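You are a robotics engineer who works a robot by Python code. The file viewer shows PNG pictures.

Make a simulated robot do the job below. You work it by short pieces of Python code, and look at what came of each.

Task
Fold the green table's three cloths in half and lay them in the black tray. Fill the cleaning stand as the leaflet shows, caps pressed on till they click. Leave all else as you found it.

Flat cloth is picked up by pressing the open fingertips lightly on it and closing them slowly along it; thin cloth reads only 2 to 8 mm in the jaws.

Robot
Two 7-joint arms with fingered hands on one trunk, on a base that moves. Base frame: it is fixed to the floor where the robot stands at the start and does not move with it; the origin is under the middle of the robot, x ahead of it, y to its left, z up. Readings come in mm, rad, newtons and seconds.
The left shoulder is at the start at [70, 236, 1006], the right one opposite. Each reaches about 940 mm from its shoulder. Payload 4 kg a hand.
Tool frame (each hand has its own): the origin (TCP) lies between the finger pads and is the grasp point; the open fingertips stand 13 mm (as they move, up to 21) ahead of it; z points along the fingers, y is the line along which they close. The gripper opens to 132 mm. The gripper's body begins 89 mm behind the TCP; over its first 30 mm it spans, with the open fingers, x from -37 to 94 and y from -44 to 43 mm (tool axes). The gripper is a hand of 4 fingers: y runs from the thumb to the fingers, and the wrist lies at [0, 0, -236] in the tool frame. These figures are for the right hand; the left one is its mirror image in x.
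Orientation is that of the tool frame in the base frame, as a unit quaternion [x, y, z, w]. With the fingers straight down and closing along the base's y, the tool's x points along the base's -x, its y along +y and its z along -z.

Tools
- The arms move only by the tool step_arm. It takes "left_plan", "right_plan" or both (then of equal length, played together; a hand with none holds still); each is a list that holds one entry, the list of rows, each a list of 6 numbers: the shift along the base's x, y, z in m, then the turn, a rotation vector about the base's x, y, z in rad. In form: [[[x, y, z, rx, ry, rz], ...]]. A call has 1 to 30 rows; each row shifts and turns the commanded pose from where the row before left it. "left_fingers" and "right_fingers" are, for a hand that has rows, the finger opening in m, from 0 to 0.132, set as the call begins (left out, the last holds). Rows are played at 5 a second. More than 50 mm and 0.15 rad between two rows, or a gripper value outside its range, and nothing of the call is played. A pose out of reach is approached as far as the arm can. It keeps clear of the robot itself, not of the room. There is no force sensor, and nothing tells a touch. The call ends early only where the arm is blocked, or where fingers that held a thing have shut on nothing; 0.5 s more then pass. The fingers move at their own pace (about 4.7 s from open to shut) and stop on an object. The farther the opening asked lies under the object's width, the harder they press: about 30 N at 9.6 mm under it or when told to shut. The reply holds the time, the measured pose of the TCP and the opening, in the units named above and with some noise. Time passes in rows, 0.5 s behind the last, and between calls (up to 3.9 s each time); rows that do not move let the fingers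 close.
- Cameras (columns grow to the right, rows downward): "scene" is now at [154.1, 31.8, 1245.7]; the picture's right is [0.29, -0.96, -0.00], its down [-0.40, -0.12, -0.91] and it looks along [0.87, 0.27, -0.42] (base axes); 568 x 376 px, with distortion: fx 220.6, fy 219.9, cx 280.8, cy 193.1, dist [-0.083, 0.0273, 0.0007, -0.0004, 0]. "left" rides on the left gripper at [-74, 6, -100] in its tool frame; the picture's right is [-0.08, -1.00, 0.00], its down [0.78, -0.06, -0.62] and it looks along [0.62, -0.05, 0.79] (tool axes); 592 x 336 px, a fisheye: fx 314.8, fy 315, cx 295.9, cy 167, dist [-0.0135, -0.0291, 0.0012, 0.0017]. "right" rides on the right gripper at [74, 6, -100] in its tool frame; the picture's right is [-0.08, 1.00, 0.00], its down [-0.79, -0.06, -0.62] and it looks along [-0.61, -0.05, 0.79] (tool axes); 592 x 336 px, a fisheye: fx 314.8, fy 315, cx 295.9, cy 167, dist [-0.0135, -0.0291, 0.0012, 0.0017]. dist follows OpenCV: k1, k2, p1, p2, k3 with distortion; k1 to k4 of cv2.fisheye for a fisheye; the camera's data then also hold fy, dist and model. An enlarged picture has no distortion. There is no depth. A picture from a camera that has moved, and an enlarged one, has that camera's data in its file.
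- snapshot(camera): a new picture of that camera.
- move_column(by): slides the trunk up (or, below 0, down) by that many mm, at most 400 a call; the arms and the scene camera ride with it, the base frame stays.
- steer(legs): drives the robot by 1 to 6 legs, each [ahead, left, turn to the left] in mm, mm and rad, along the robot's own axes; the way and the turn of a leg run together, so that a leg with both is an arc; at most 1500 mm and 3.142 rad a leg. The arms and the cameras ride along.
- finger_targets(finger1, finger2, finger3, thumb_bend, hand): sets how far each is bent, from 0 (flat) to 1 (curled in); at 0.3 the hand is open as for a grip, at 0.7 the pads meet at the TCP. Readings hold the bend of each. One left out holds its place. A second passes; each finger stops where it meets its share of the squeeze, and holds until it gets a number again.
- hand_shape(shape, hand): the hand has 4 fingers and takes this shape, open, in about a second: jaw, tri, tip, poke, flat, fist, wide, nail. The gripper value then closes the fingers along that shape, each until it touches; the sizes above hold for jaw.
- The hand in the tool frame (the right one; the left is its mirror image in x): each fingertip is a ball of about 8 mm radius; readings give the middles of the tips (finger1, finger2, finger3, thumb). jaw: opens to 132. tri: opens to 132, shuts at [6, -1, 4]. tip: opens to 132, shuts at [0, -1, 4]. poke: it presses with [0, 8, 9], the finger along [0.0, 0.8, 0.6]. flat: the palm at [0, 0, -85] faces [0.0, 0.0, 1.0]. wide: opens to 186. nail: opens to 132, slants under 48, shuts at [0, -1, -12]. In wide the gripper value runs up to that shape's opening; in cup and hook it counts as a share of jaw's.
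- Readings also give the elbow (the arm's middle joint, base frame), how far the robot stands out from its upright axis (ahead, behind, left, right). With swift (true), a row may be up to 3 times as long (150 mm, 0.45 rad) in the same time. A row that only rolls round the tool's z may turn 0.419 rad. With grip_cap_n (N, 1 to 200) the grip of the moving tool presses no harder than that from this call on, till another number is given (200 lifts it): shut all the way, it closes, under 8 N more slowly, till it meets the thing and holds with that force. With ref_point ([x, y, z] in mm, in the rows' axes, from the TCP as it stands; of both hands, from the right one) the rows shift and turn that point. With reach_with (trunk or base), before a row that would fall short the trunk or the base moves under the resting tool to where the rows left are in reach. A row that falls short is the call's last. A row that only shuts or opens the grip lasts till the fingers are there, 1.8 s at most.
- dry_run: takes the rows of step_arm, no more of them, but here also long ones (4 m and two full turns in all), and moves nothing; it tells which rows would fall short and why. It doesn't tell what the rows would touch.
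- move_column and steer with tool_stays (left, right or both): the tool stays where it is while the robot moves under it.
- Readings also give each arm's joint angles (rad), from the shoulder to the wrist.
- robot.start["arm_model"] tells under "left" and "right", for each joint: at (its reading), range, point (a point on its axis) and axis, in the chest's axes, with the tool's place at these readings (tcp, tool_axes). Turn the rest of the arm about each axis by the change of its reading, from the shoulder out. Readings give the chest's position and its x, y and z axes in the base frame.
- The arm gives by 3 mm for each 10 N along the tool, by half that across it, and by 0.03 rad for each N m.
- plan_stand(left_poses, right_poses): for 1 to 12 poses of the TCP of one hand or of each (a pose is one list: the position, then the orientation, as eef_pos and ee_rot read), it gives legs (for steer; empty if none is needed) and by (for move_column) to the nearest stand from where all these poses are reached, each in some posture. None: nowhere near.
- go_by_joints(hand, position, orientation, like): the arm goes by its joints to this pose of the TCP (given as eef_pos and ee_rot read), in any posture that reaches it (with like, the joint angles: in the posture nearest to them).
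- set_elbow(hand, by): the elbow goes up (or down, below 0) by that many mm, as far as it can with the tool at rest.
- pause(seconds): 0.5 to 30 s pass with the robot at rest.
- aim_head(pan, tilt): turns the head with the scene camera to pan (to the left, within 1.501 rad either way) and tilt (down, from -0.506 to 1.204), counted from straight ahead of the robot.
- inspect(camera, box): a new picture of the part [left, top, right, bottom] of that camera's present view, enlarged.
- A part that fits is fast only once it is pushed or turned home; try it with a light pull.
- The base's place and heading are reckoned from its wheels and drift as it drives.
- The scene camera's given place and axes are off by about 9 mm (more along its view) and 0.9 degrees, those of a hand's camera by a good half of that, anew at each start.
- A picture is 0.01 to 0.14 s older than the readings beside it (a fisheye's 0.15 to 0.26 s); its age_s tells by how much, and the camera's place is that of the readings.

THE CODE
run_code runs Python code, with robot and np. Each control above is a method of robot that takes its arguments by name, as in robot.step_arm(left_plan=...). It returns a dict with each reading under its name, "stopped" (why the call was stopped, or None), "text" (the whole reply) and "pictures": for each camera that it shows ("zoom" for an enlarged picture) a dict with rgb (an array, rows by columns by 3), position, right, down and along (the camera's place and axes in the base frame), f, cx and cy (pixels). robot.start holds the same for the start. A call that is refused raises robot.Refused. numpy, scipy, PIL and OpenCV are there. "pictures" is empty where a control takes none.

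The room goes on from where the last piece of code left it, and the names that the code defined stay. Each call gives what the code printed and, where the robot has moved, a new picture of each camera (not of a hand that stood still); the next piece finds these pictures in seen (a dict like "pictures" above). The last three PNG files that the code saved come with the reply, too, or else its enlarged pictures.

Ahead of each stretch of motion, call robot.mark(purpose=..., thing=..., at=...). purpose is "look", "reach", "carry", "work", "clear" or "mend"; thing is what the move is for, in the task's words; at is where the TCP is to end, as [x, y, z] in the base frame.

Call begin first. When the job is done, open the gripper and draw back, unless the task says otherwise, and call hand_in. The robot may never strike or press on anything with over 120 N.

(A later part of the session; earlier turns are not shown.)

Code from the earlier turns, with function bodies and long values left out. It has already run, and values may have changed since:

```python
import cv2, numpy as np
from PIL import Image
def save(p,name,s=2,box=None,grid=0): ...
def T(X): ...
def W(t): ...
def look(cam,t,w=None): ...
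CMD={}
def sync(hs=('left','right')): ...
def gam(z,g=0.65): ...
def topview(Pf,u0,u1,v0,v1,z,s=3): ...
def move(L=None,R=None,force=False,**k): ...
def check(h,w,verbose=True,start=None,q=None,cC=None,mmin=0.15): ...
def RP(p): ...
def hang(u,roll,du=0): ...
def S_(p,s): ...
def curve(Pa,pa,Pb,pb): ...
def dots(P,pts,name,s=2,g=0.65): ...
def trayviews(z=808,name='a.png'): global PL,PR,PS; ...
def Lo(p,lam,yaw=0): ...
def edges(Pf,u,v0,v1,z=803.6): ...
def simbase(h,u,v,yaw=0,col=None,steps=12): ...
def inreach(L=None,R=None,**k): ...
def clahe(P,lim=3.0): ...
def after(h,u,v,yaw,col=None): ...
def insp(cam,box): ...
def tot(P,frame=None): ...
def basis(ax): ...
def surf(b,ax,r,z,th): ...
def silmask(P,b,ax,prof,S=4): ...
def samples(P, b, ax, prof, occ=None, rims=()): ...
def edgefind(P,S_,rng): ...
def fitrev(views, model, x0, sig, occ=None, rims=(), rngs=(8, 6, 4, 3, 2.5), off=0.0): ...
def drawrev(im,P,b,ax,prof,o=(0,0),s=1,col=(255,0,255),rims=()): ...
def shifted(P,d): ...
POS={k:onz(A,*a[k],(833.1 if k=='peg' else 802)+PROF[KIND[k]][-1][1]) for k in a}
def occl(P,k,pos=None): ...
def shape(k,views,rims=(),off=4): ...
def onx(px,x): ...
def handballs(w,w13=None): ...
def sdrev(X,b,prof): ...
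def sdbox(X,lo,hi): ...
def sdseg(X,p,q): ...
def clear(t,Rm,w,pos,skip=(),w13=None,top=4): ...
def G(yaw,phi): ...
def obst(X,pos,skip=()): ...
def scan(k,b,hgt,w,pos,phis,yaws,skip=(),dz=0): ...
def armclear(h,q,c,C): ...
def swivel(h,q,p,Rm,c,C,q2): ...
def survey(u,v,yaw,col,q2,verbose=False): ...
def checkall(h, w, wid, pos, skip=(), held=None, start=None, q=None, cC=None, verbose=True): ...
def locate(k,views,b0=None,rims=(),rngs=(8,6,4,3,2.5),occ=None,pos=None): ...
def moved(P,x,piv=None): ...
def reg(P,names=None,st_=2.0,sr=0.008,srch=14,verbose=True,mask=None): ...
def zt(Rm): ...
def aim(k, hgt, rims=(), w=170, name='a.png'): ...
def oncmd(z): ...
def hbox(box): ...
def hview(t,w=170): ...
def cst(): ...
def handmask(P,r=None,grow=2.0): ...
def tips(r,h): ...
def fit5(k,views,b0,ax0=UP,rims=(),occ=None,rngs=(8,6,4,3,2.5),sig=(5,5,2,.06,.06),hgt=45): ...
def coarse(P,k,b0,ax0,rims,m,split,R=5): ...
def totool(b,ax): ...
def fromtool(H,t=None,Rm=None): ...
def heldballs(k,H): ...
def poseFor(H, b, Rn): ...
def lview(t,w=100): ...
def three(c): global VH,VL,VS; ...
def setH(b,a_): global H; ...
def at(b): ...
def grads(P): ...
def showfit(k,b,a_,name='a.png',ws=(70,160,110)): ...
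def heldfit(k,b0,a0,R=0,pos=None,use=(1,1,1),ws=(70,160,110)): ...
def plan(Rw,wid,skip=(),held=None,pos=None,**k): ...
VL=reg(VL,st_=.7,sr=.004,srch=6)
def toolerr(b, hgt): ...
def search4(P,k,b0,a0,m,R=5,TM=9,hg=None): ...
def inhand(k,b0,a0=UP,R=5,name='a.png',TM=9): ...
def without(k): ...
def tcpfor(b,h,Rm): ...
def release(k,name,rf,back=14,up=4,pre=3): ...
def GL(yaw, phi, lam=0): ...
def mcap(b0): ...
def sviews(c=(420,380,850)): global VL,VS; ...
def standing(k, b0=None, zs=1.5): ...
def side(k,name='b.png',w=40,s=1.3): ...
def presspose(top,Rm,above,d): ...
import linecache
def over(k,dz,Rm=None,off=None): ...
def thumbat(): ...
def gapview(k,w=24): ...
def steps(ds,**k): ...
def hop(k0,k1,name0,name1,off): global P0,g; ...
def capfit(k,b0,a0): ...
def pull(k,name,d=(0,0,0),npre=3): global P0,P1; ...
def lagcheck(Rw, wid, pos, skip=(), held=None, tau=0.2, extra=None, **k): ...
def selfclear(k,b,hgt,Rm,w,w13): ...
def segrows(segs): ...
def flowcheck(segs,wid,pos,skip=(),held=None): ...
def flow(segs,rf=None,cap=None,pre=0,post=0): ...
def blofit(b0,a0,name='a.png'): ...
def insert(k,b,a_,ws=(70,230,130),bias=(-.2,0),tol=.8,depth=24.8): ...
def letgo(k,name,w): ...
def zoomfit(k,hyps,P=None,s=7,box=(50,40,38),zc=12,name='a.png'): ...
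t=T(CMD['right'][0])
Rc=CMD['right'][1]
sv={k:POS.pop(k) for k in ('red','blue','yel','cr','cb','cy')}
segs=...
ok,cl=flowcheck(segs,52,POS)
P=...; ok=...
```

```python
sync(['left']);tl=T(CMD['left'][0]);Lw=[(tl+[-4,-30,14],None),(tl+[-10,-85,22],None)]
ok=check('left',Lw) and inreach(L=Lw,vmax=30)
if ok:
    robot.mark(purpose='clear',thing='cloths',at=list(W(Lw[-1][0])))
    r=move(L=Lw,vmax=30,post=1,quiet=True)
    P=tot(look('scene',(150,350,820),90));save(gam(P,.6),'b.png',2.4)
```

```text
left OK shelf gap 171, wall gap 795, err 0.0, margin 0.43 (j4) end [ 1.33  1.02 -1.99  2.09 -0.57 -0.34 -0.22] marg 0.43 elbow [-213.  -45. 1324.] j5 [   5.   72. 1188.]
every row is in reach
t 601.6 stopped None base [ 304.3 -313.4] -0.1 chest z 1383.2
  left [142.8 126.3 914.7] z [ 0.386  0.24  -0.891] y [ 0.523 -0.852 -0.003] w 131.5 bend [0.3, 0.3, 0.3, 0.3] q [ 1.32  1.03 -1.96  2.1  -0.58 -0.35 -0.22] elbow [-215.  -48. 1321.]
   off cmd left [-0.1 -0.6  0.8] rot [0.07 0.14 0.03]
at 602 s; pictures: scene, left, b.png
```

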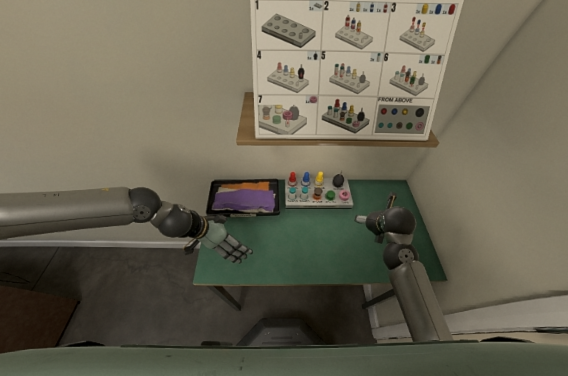

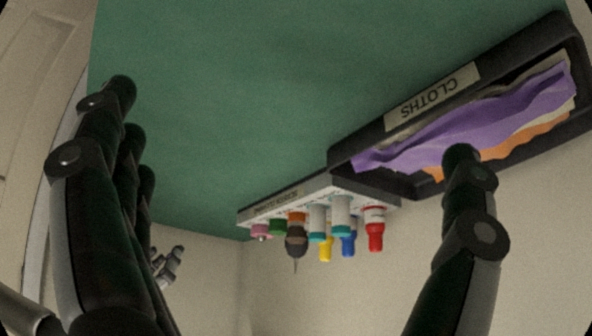

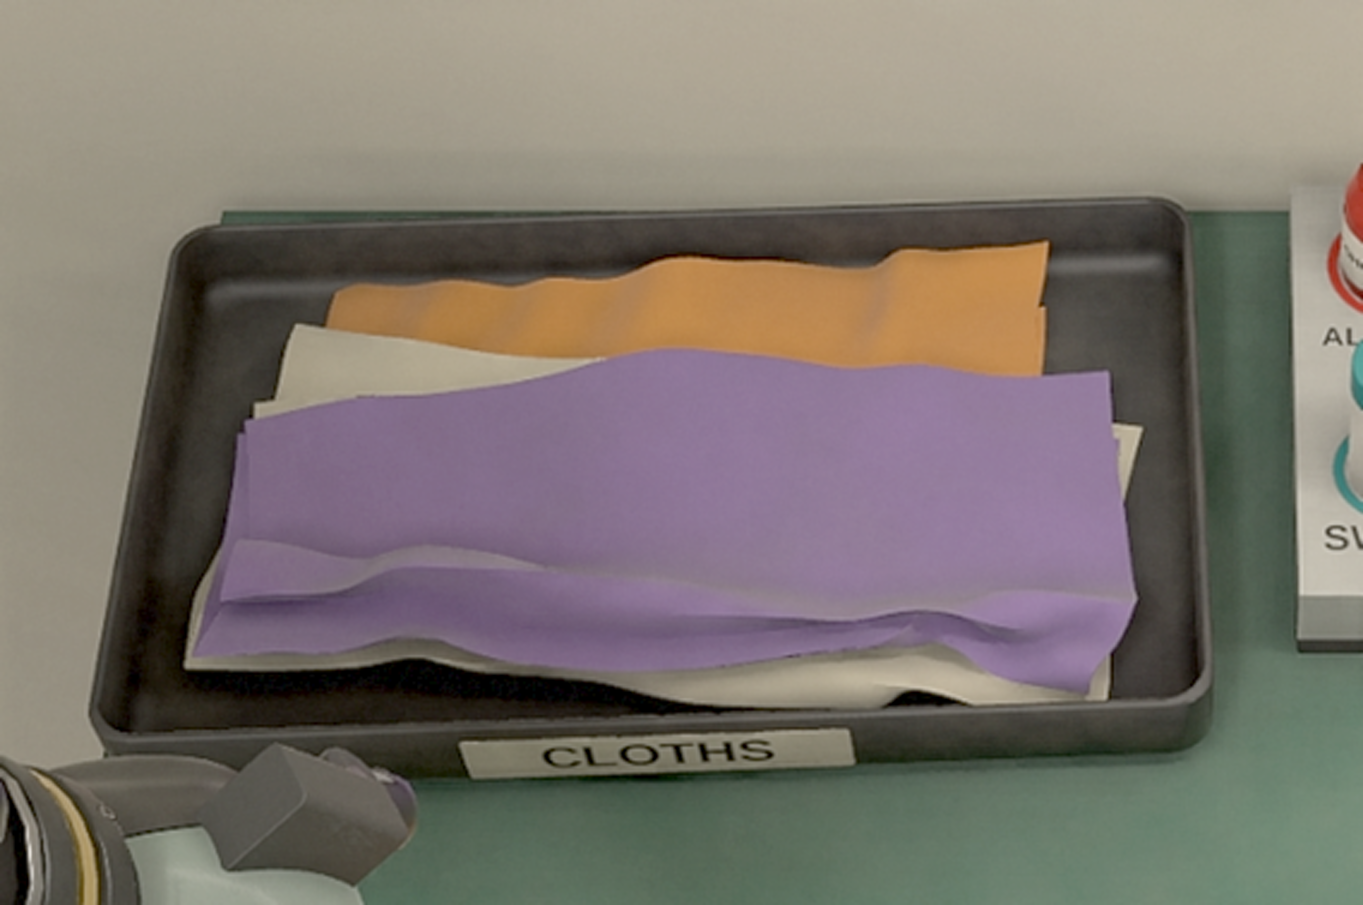

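```python
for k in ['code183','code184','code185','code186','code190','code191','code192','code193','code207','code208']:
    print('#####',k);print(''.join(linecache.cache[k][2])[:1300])
PS=look('scene',(150,350,825),80)
im=clahe(topview(PS,0,300,250,450,824,s=4),2);Image.fromarray(im).save('a.png')
PL=insp('left',[330,20,592,220]);save(gam(PL,.6)[::-1,::-1],'b.png',2)
```

```text
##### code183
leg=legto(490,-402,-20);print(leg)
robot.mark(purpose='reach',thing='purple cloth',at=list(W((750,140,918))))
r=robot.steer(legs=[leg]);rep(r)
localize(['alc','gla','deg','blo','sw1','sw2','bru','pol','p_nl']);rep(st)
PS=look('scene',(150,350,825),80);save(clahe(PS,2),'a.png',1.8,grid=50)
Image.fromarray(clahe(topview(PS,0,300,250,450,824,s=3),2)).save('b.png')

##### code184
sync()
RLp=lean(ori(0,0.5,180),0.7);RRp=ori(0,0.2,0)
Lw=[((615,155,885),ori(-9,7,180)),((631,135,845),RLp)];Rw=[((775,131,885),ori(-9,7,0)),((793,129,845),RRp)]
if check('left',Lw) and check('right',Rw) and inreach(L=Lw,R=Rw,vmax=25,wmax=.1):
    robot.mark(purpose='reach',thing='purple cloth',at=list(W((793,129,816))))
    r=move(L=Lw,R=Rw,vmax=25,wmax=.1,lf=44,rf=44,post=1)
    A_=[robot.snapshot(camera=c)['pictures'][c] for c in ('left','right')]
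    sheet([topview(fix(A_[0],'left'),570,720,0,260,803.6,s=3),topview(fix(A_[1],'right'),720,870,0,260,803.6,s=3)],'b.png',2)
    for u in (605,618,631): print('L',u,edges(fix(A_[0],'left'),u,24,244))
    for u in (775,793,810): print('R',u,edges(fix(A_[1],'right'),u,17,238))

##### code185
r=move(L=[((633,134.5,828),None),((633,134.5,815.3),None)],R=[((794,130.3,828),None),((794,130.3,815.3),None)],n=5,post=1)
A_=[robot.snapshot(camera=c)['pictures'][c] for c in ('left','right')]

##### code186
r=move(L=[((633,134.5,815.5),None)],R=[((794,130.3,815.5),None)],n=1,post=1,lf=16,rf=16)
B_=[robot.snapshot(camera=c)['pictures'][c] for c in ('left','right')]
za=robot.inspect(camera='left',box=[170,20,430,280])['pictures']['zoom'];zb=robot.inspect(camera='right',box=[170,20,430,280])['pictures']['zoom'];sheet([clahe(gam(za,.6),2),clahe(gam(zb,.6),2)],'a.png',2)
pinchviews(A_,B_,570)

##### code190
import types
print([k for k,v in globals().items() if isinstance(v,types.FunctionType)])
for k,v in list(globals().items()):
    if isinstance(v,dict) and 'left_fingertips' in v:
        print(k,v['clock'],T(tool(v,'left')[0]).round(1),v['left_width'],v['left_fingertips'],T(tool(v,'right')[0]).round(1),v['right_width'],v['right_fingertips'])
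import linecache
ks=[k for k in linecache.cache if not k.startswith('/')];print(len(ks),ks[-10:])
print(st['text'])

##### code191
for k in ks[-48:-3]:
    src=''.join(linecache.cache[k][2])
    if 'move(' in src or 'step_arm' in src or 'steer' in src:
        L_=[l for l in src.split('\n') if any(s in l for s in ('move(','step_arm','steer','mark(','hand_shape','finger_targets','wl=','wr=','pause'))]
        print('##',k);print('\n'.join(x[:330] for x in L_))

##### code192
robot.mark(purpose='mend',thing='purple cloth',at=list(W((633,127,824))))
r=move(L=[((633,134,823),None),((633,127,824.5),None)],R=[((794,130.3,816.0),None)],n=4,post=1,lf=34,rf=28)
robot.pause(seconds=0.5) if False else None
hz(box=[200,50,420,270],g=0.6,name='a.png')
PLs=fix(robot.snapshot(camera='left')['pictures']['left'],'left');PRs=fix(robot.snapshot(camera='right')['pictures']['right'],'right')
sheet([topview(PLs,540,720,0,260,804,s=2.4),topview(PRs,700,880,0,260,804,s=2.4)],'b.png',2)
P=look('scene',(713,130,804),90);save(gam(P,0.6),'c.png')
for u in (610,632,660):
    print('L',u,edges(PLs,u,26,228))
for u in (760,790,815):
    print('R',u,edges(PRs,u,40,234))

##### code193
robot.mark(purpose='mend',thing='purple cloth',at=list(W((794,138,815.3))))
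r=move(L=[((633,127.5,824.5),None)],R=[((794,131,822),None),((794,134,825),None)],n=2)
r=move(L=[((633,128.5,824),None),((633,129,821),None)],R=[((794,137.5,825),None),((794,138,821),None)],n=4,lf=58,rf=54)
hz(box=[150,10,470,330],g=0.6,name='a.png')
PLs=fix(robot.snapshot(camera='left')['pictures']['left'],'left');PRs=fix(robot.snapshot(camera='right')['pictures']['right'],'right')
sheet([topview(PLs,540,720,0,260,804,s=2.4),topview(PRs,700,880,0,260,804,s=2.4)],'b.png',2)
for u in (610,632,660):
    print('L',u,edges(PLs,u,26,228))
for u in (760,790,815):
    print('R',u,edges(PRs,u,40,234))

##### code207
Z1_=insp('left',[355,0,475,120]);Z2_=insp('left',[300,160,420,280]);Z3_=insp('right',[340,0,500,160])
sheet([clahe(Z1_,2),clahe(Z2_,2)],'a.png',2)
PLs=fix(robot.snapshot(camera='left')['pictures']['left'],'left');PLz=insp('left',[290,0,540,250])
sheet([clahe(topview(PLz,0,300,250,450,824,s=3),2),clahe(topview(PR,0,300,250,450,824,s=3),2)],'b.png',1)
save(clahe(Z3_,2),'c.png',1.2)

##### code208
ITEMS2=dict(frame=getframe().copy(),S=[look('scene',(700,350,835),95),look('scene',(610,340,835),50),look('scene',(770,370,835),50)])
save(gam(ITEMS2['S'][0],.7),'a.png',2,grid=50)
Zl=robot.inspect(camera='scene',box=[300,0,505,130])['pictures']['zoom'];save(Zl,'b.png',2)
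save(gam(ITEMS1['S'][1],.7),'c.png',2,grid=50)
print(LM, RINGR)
at 602 s; pictures: a.png, b.png
```

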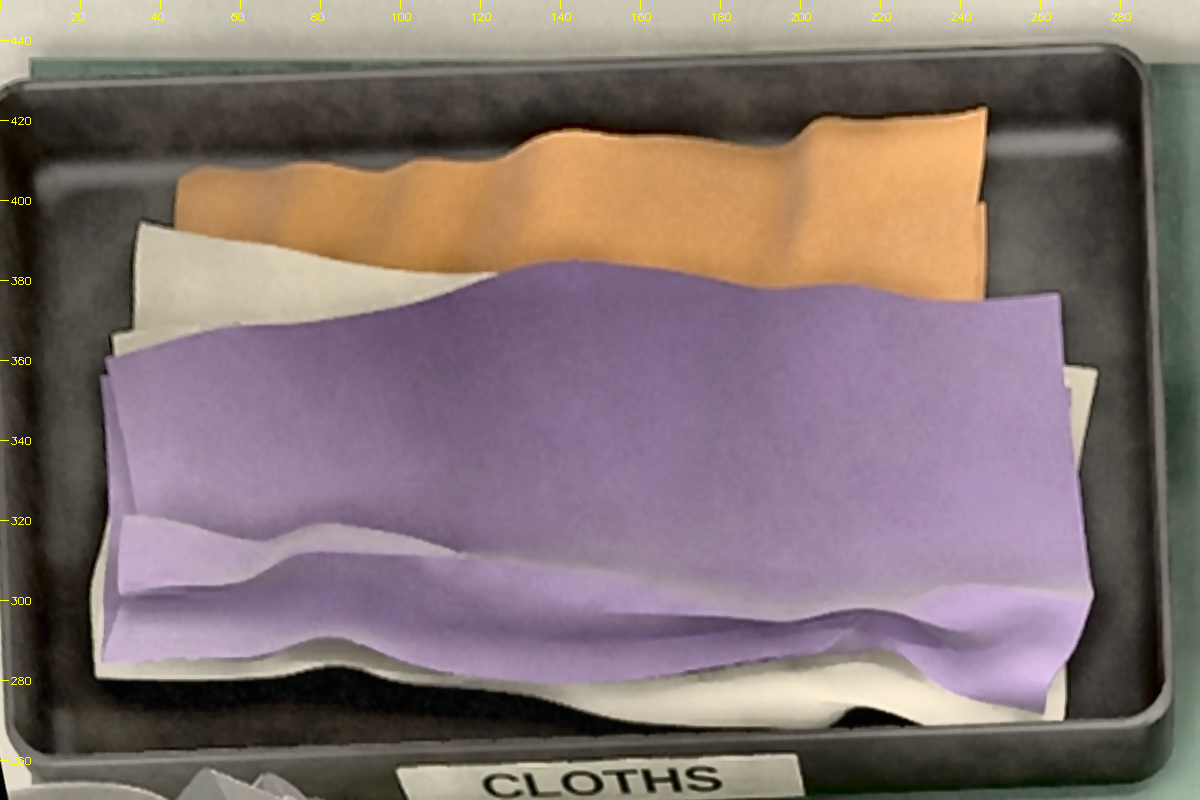

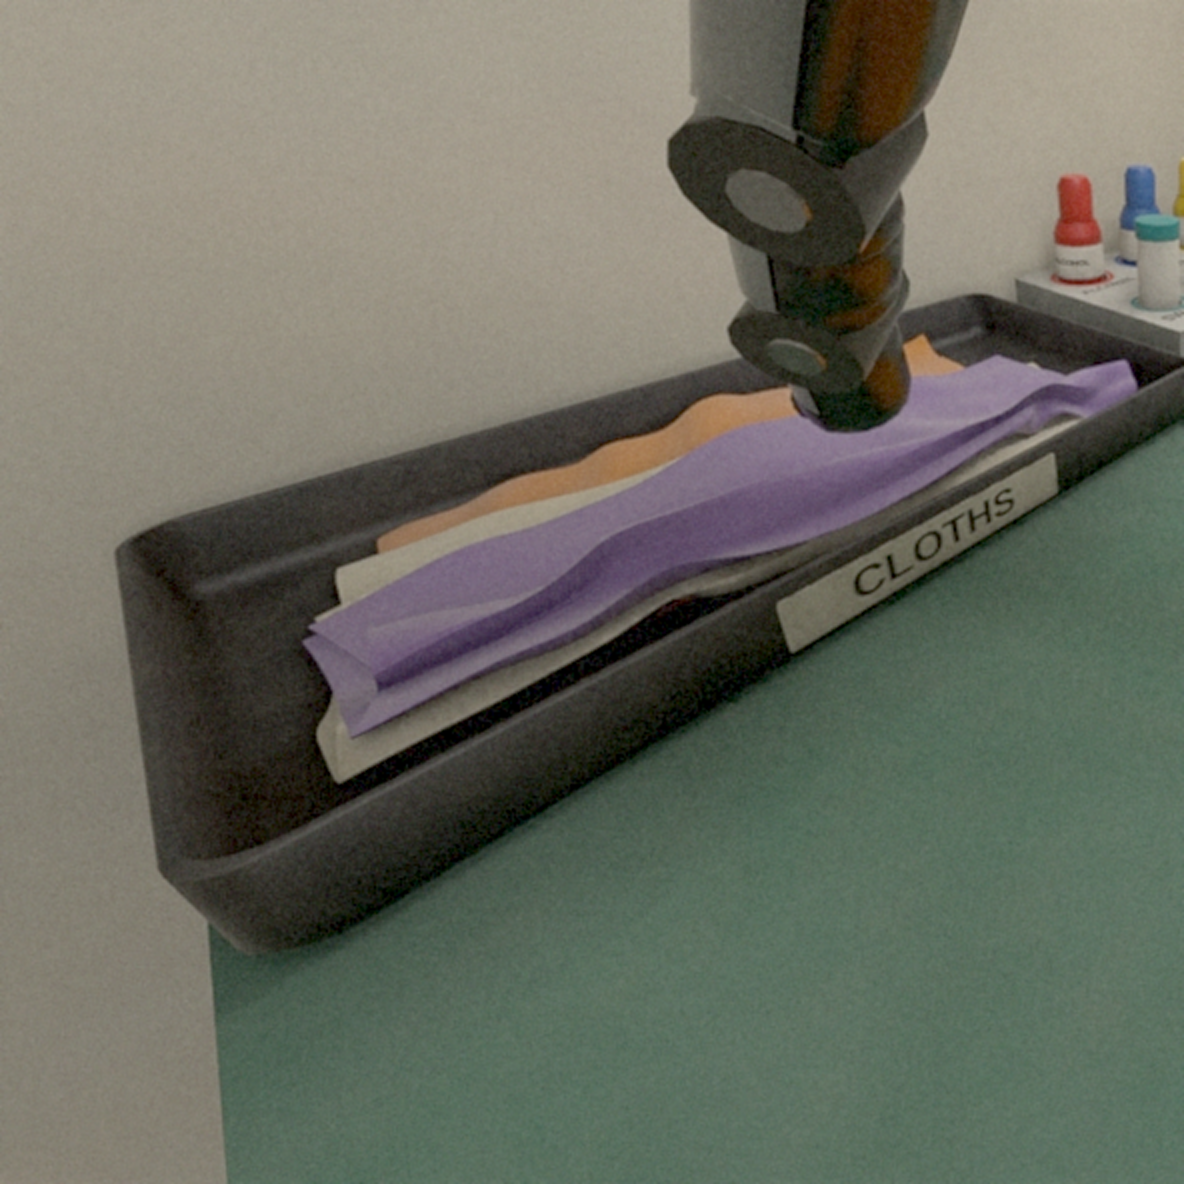

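Request:
hand_in()

```text
Handed in.
```

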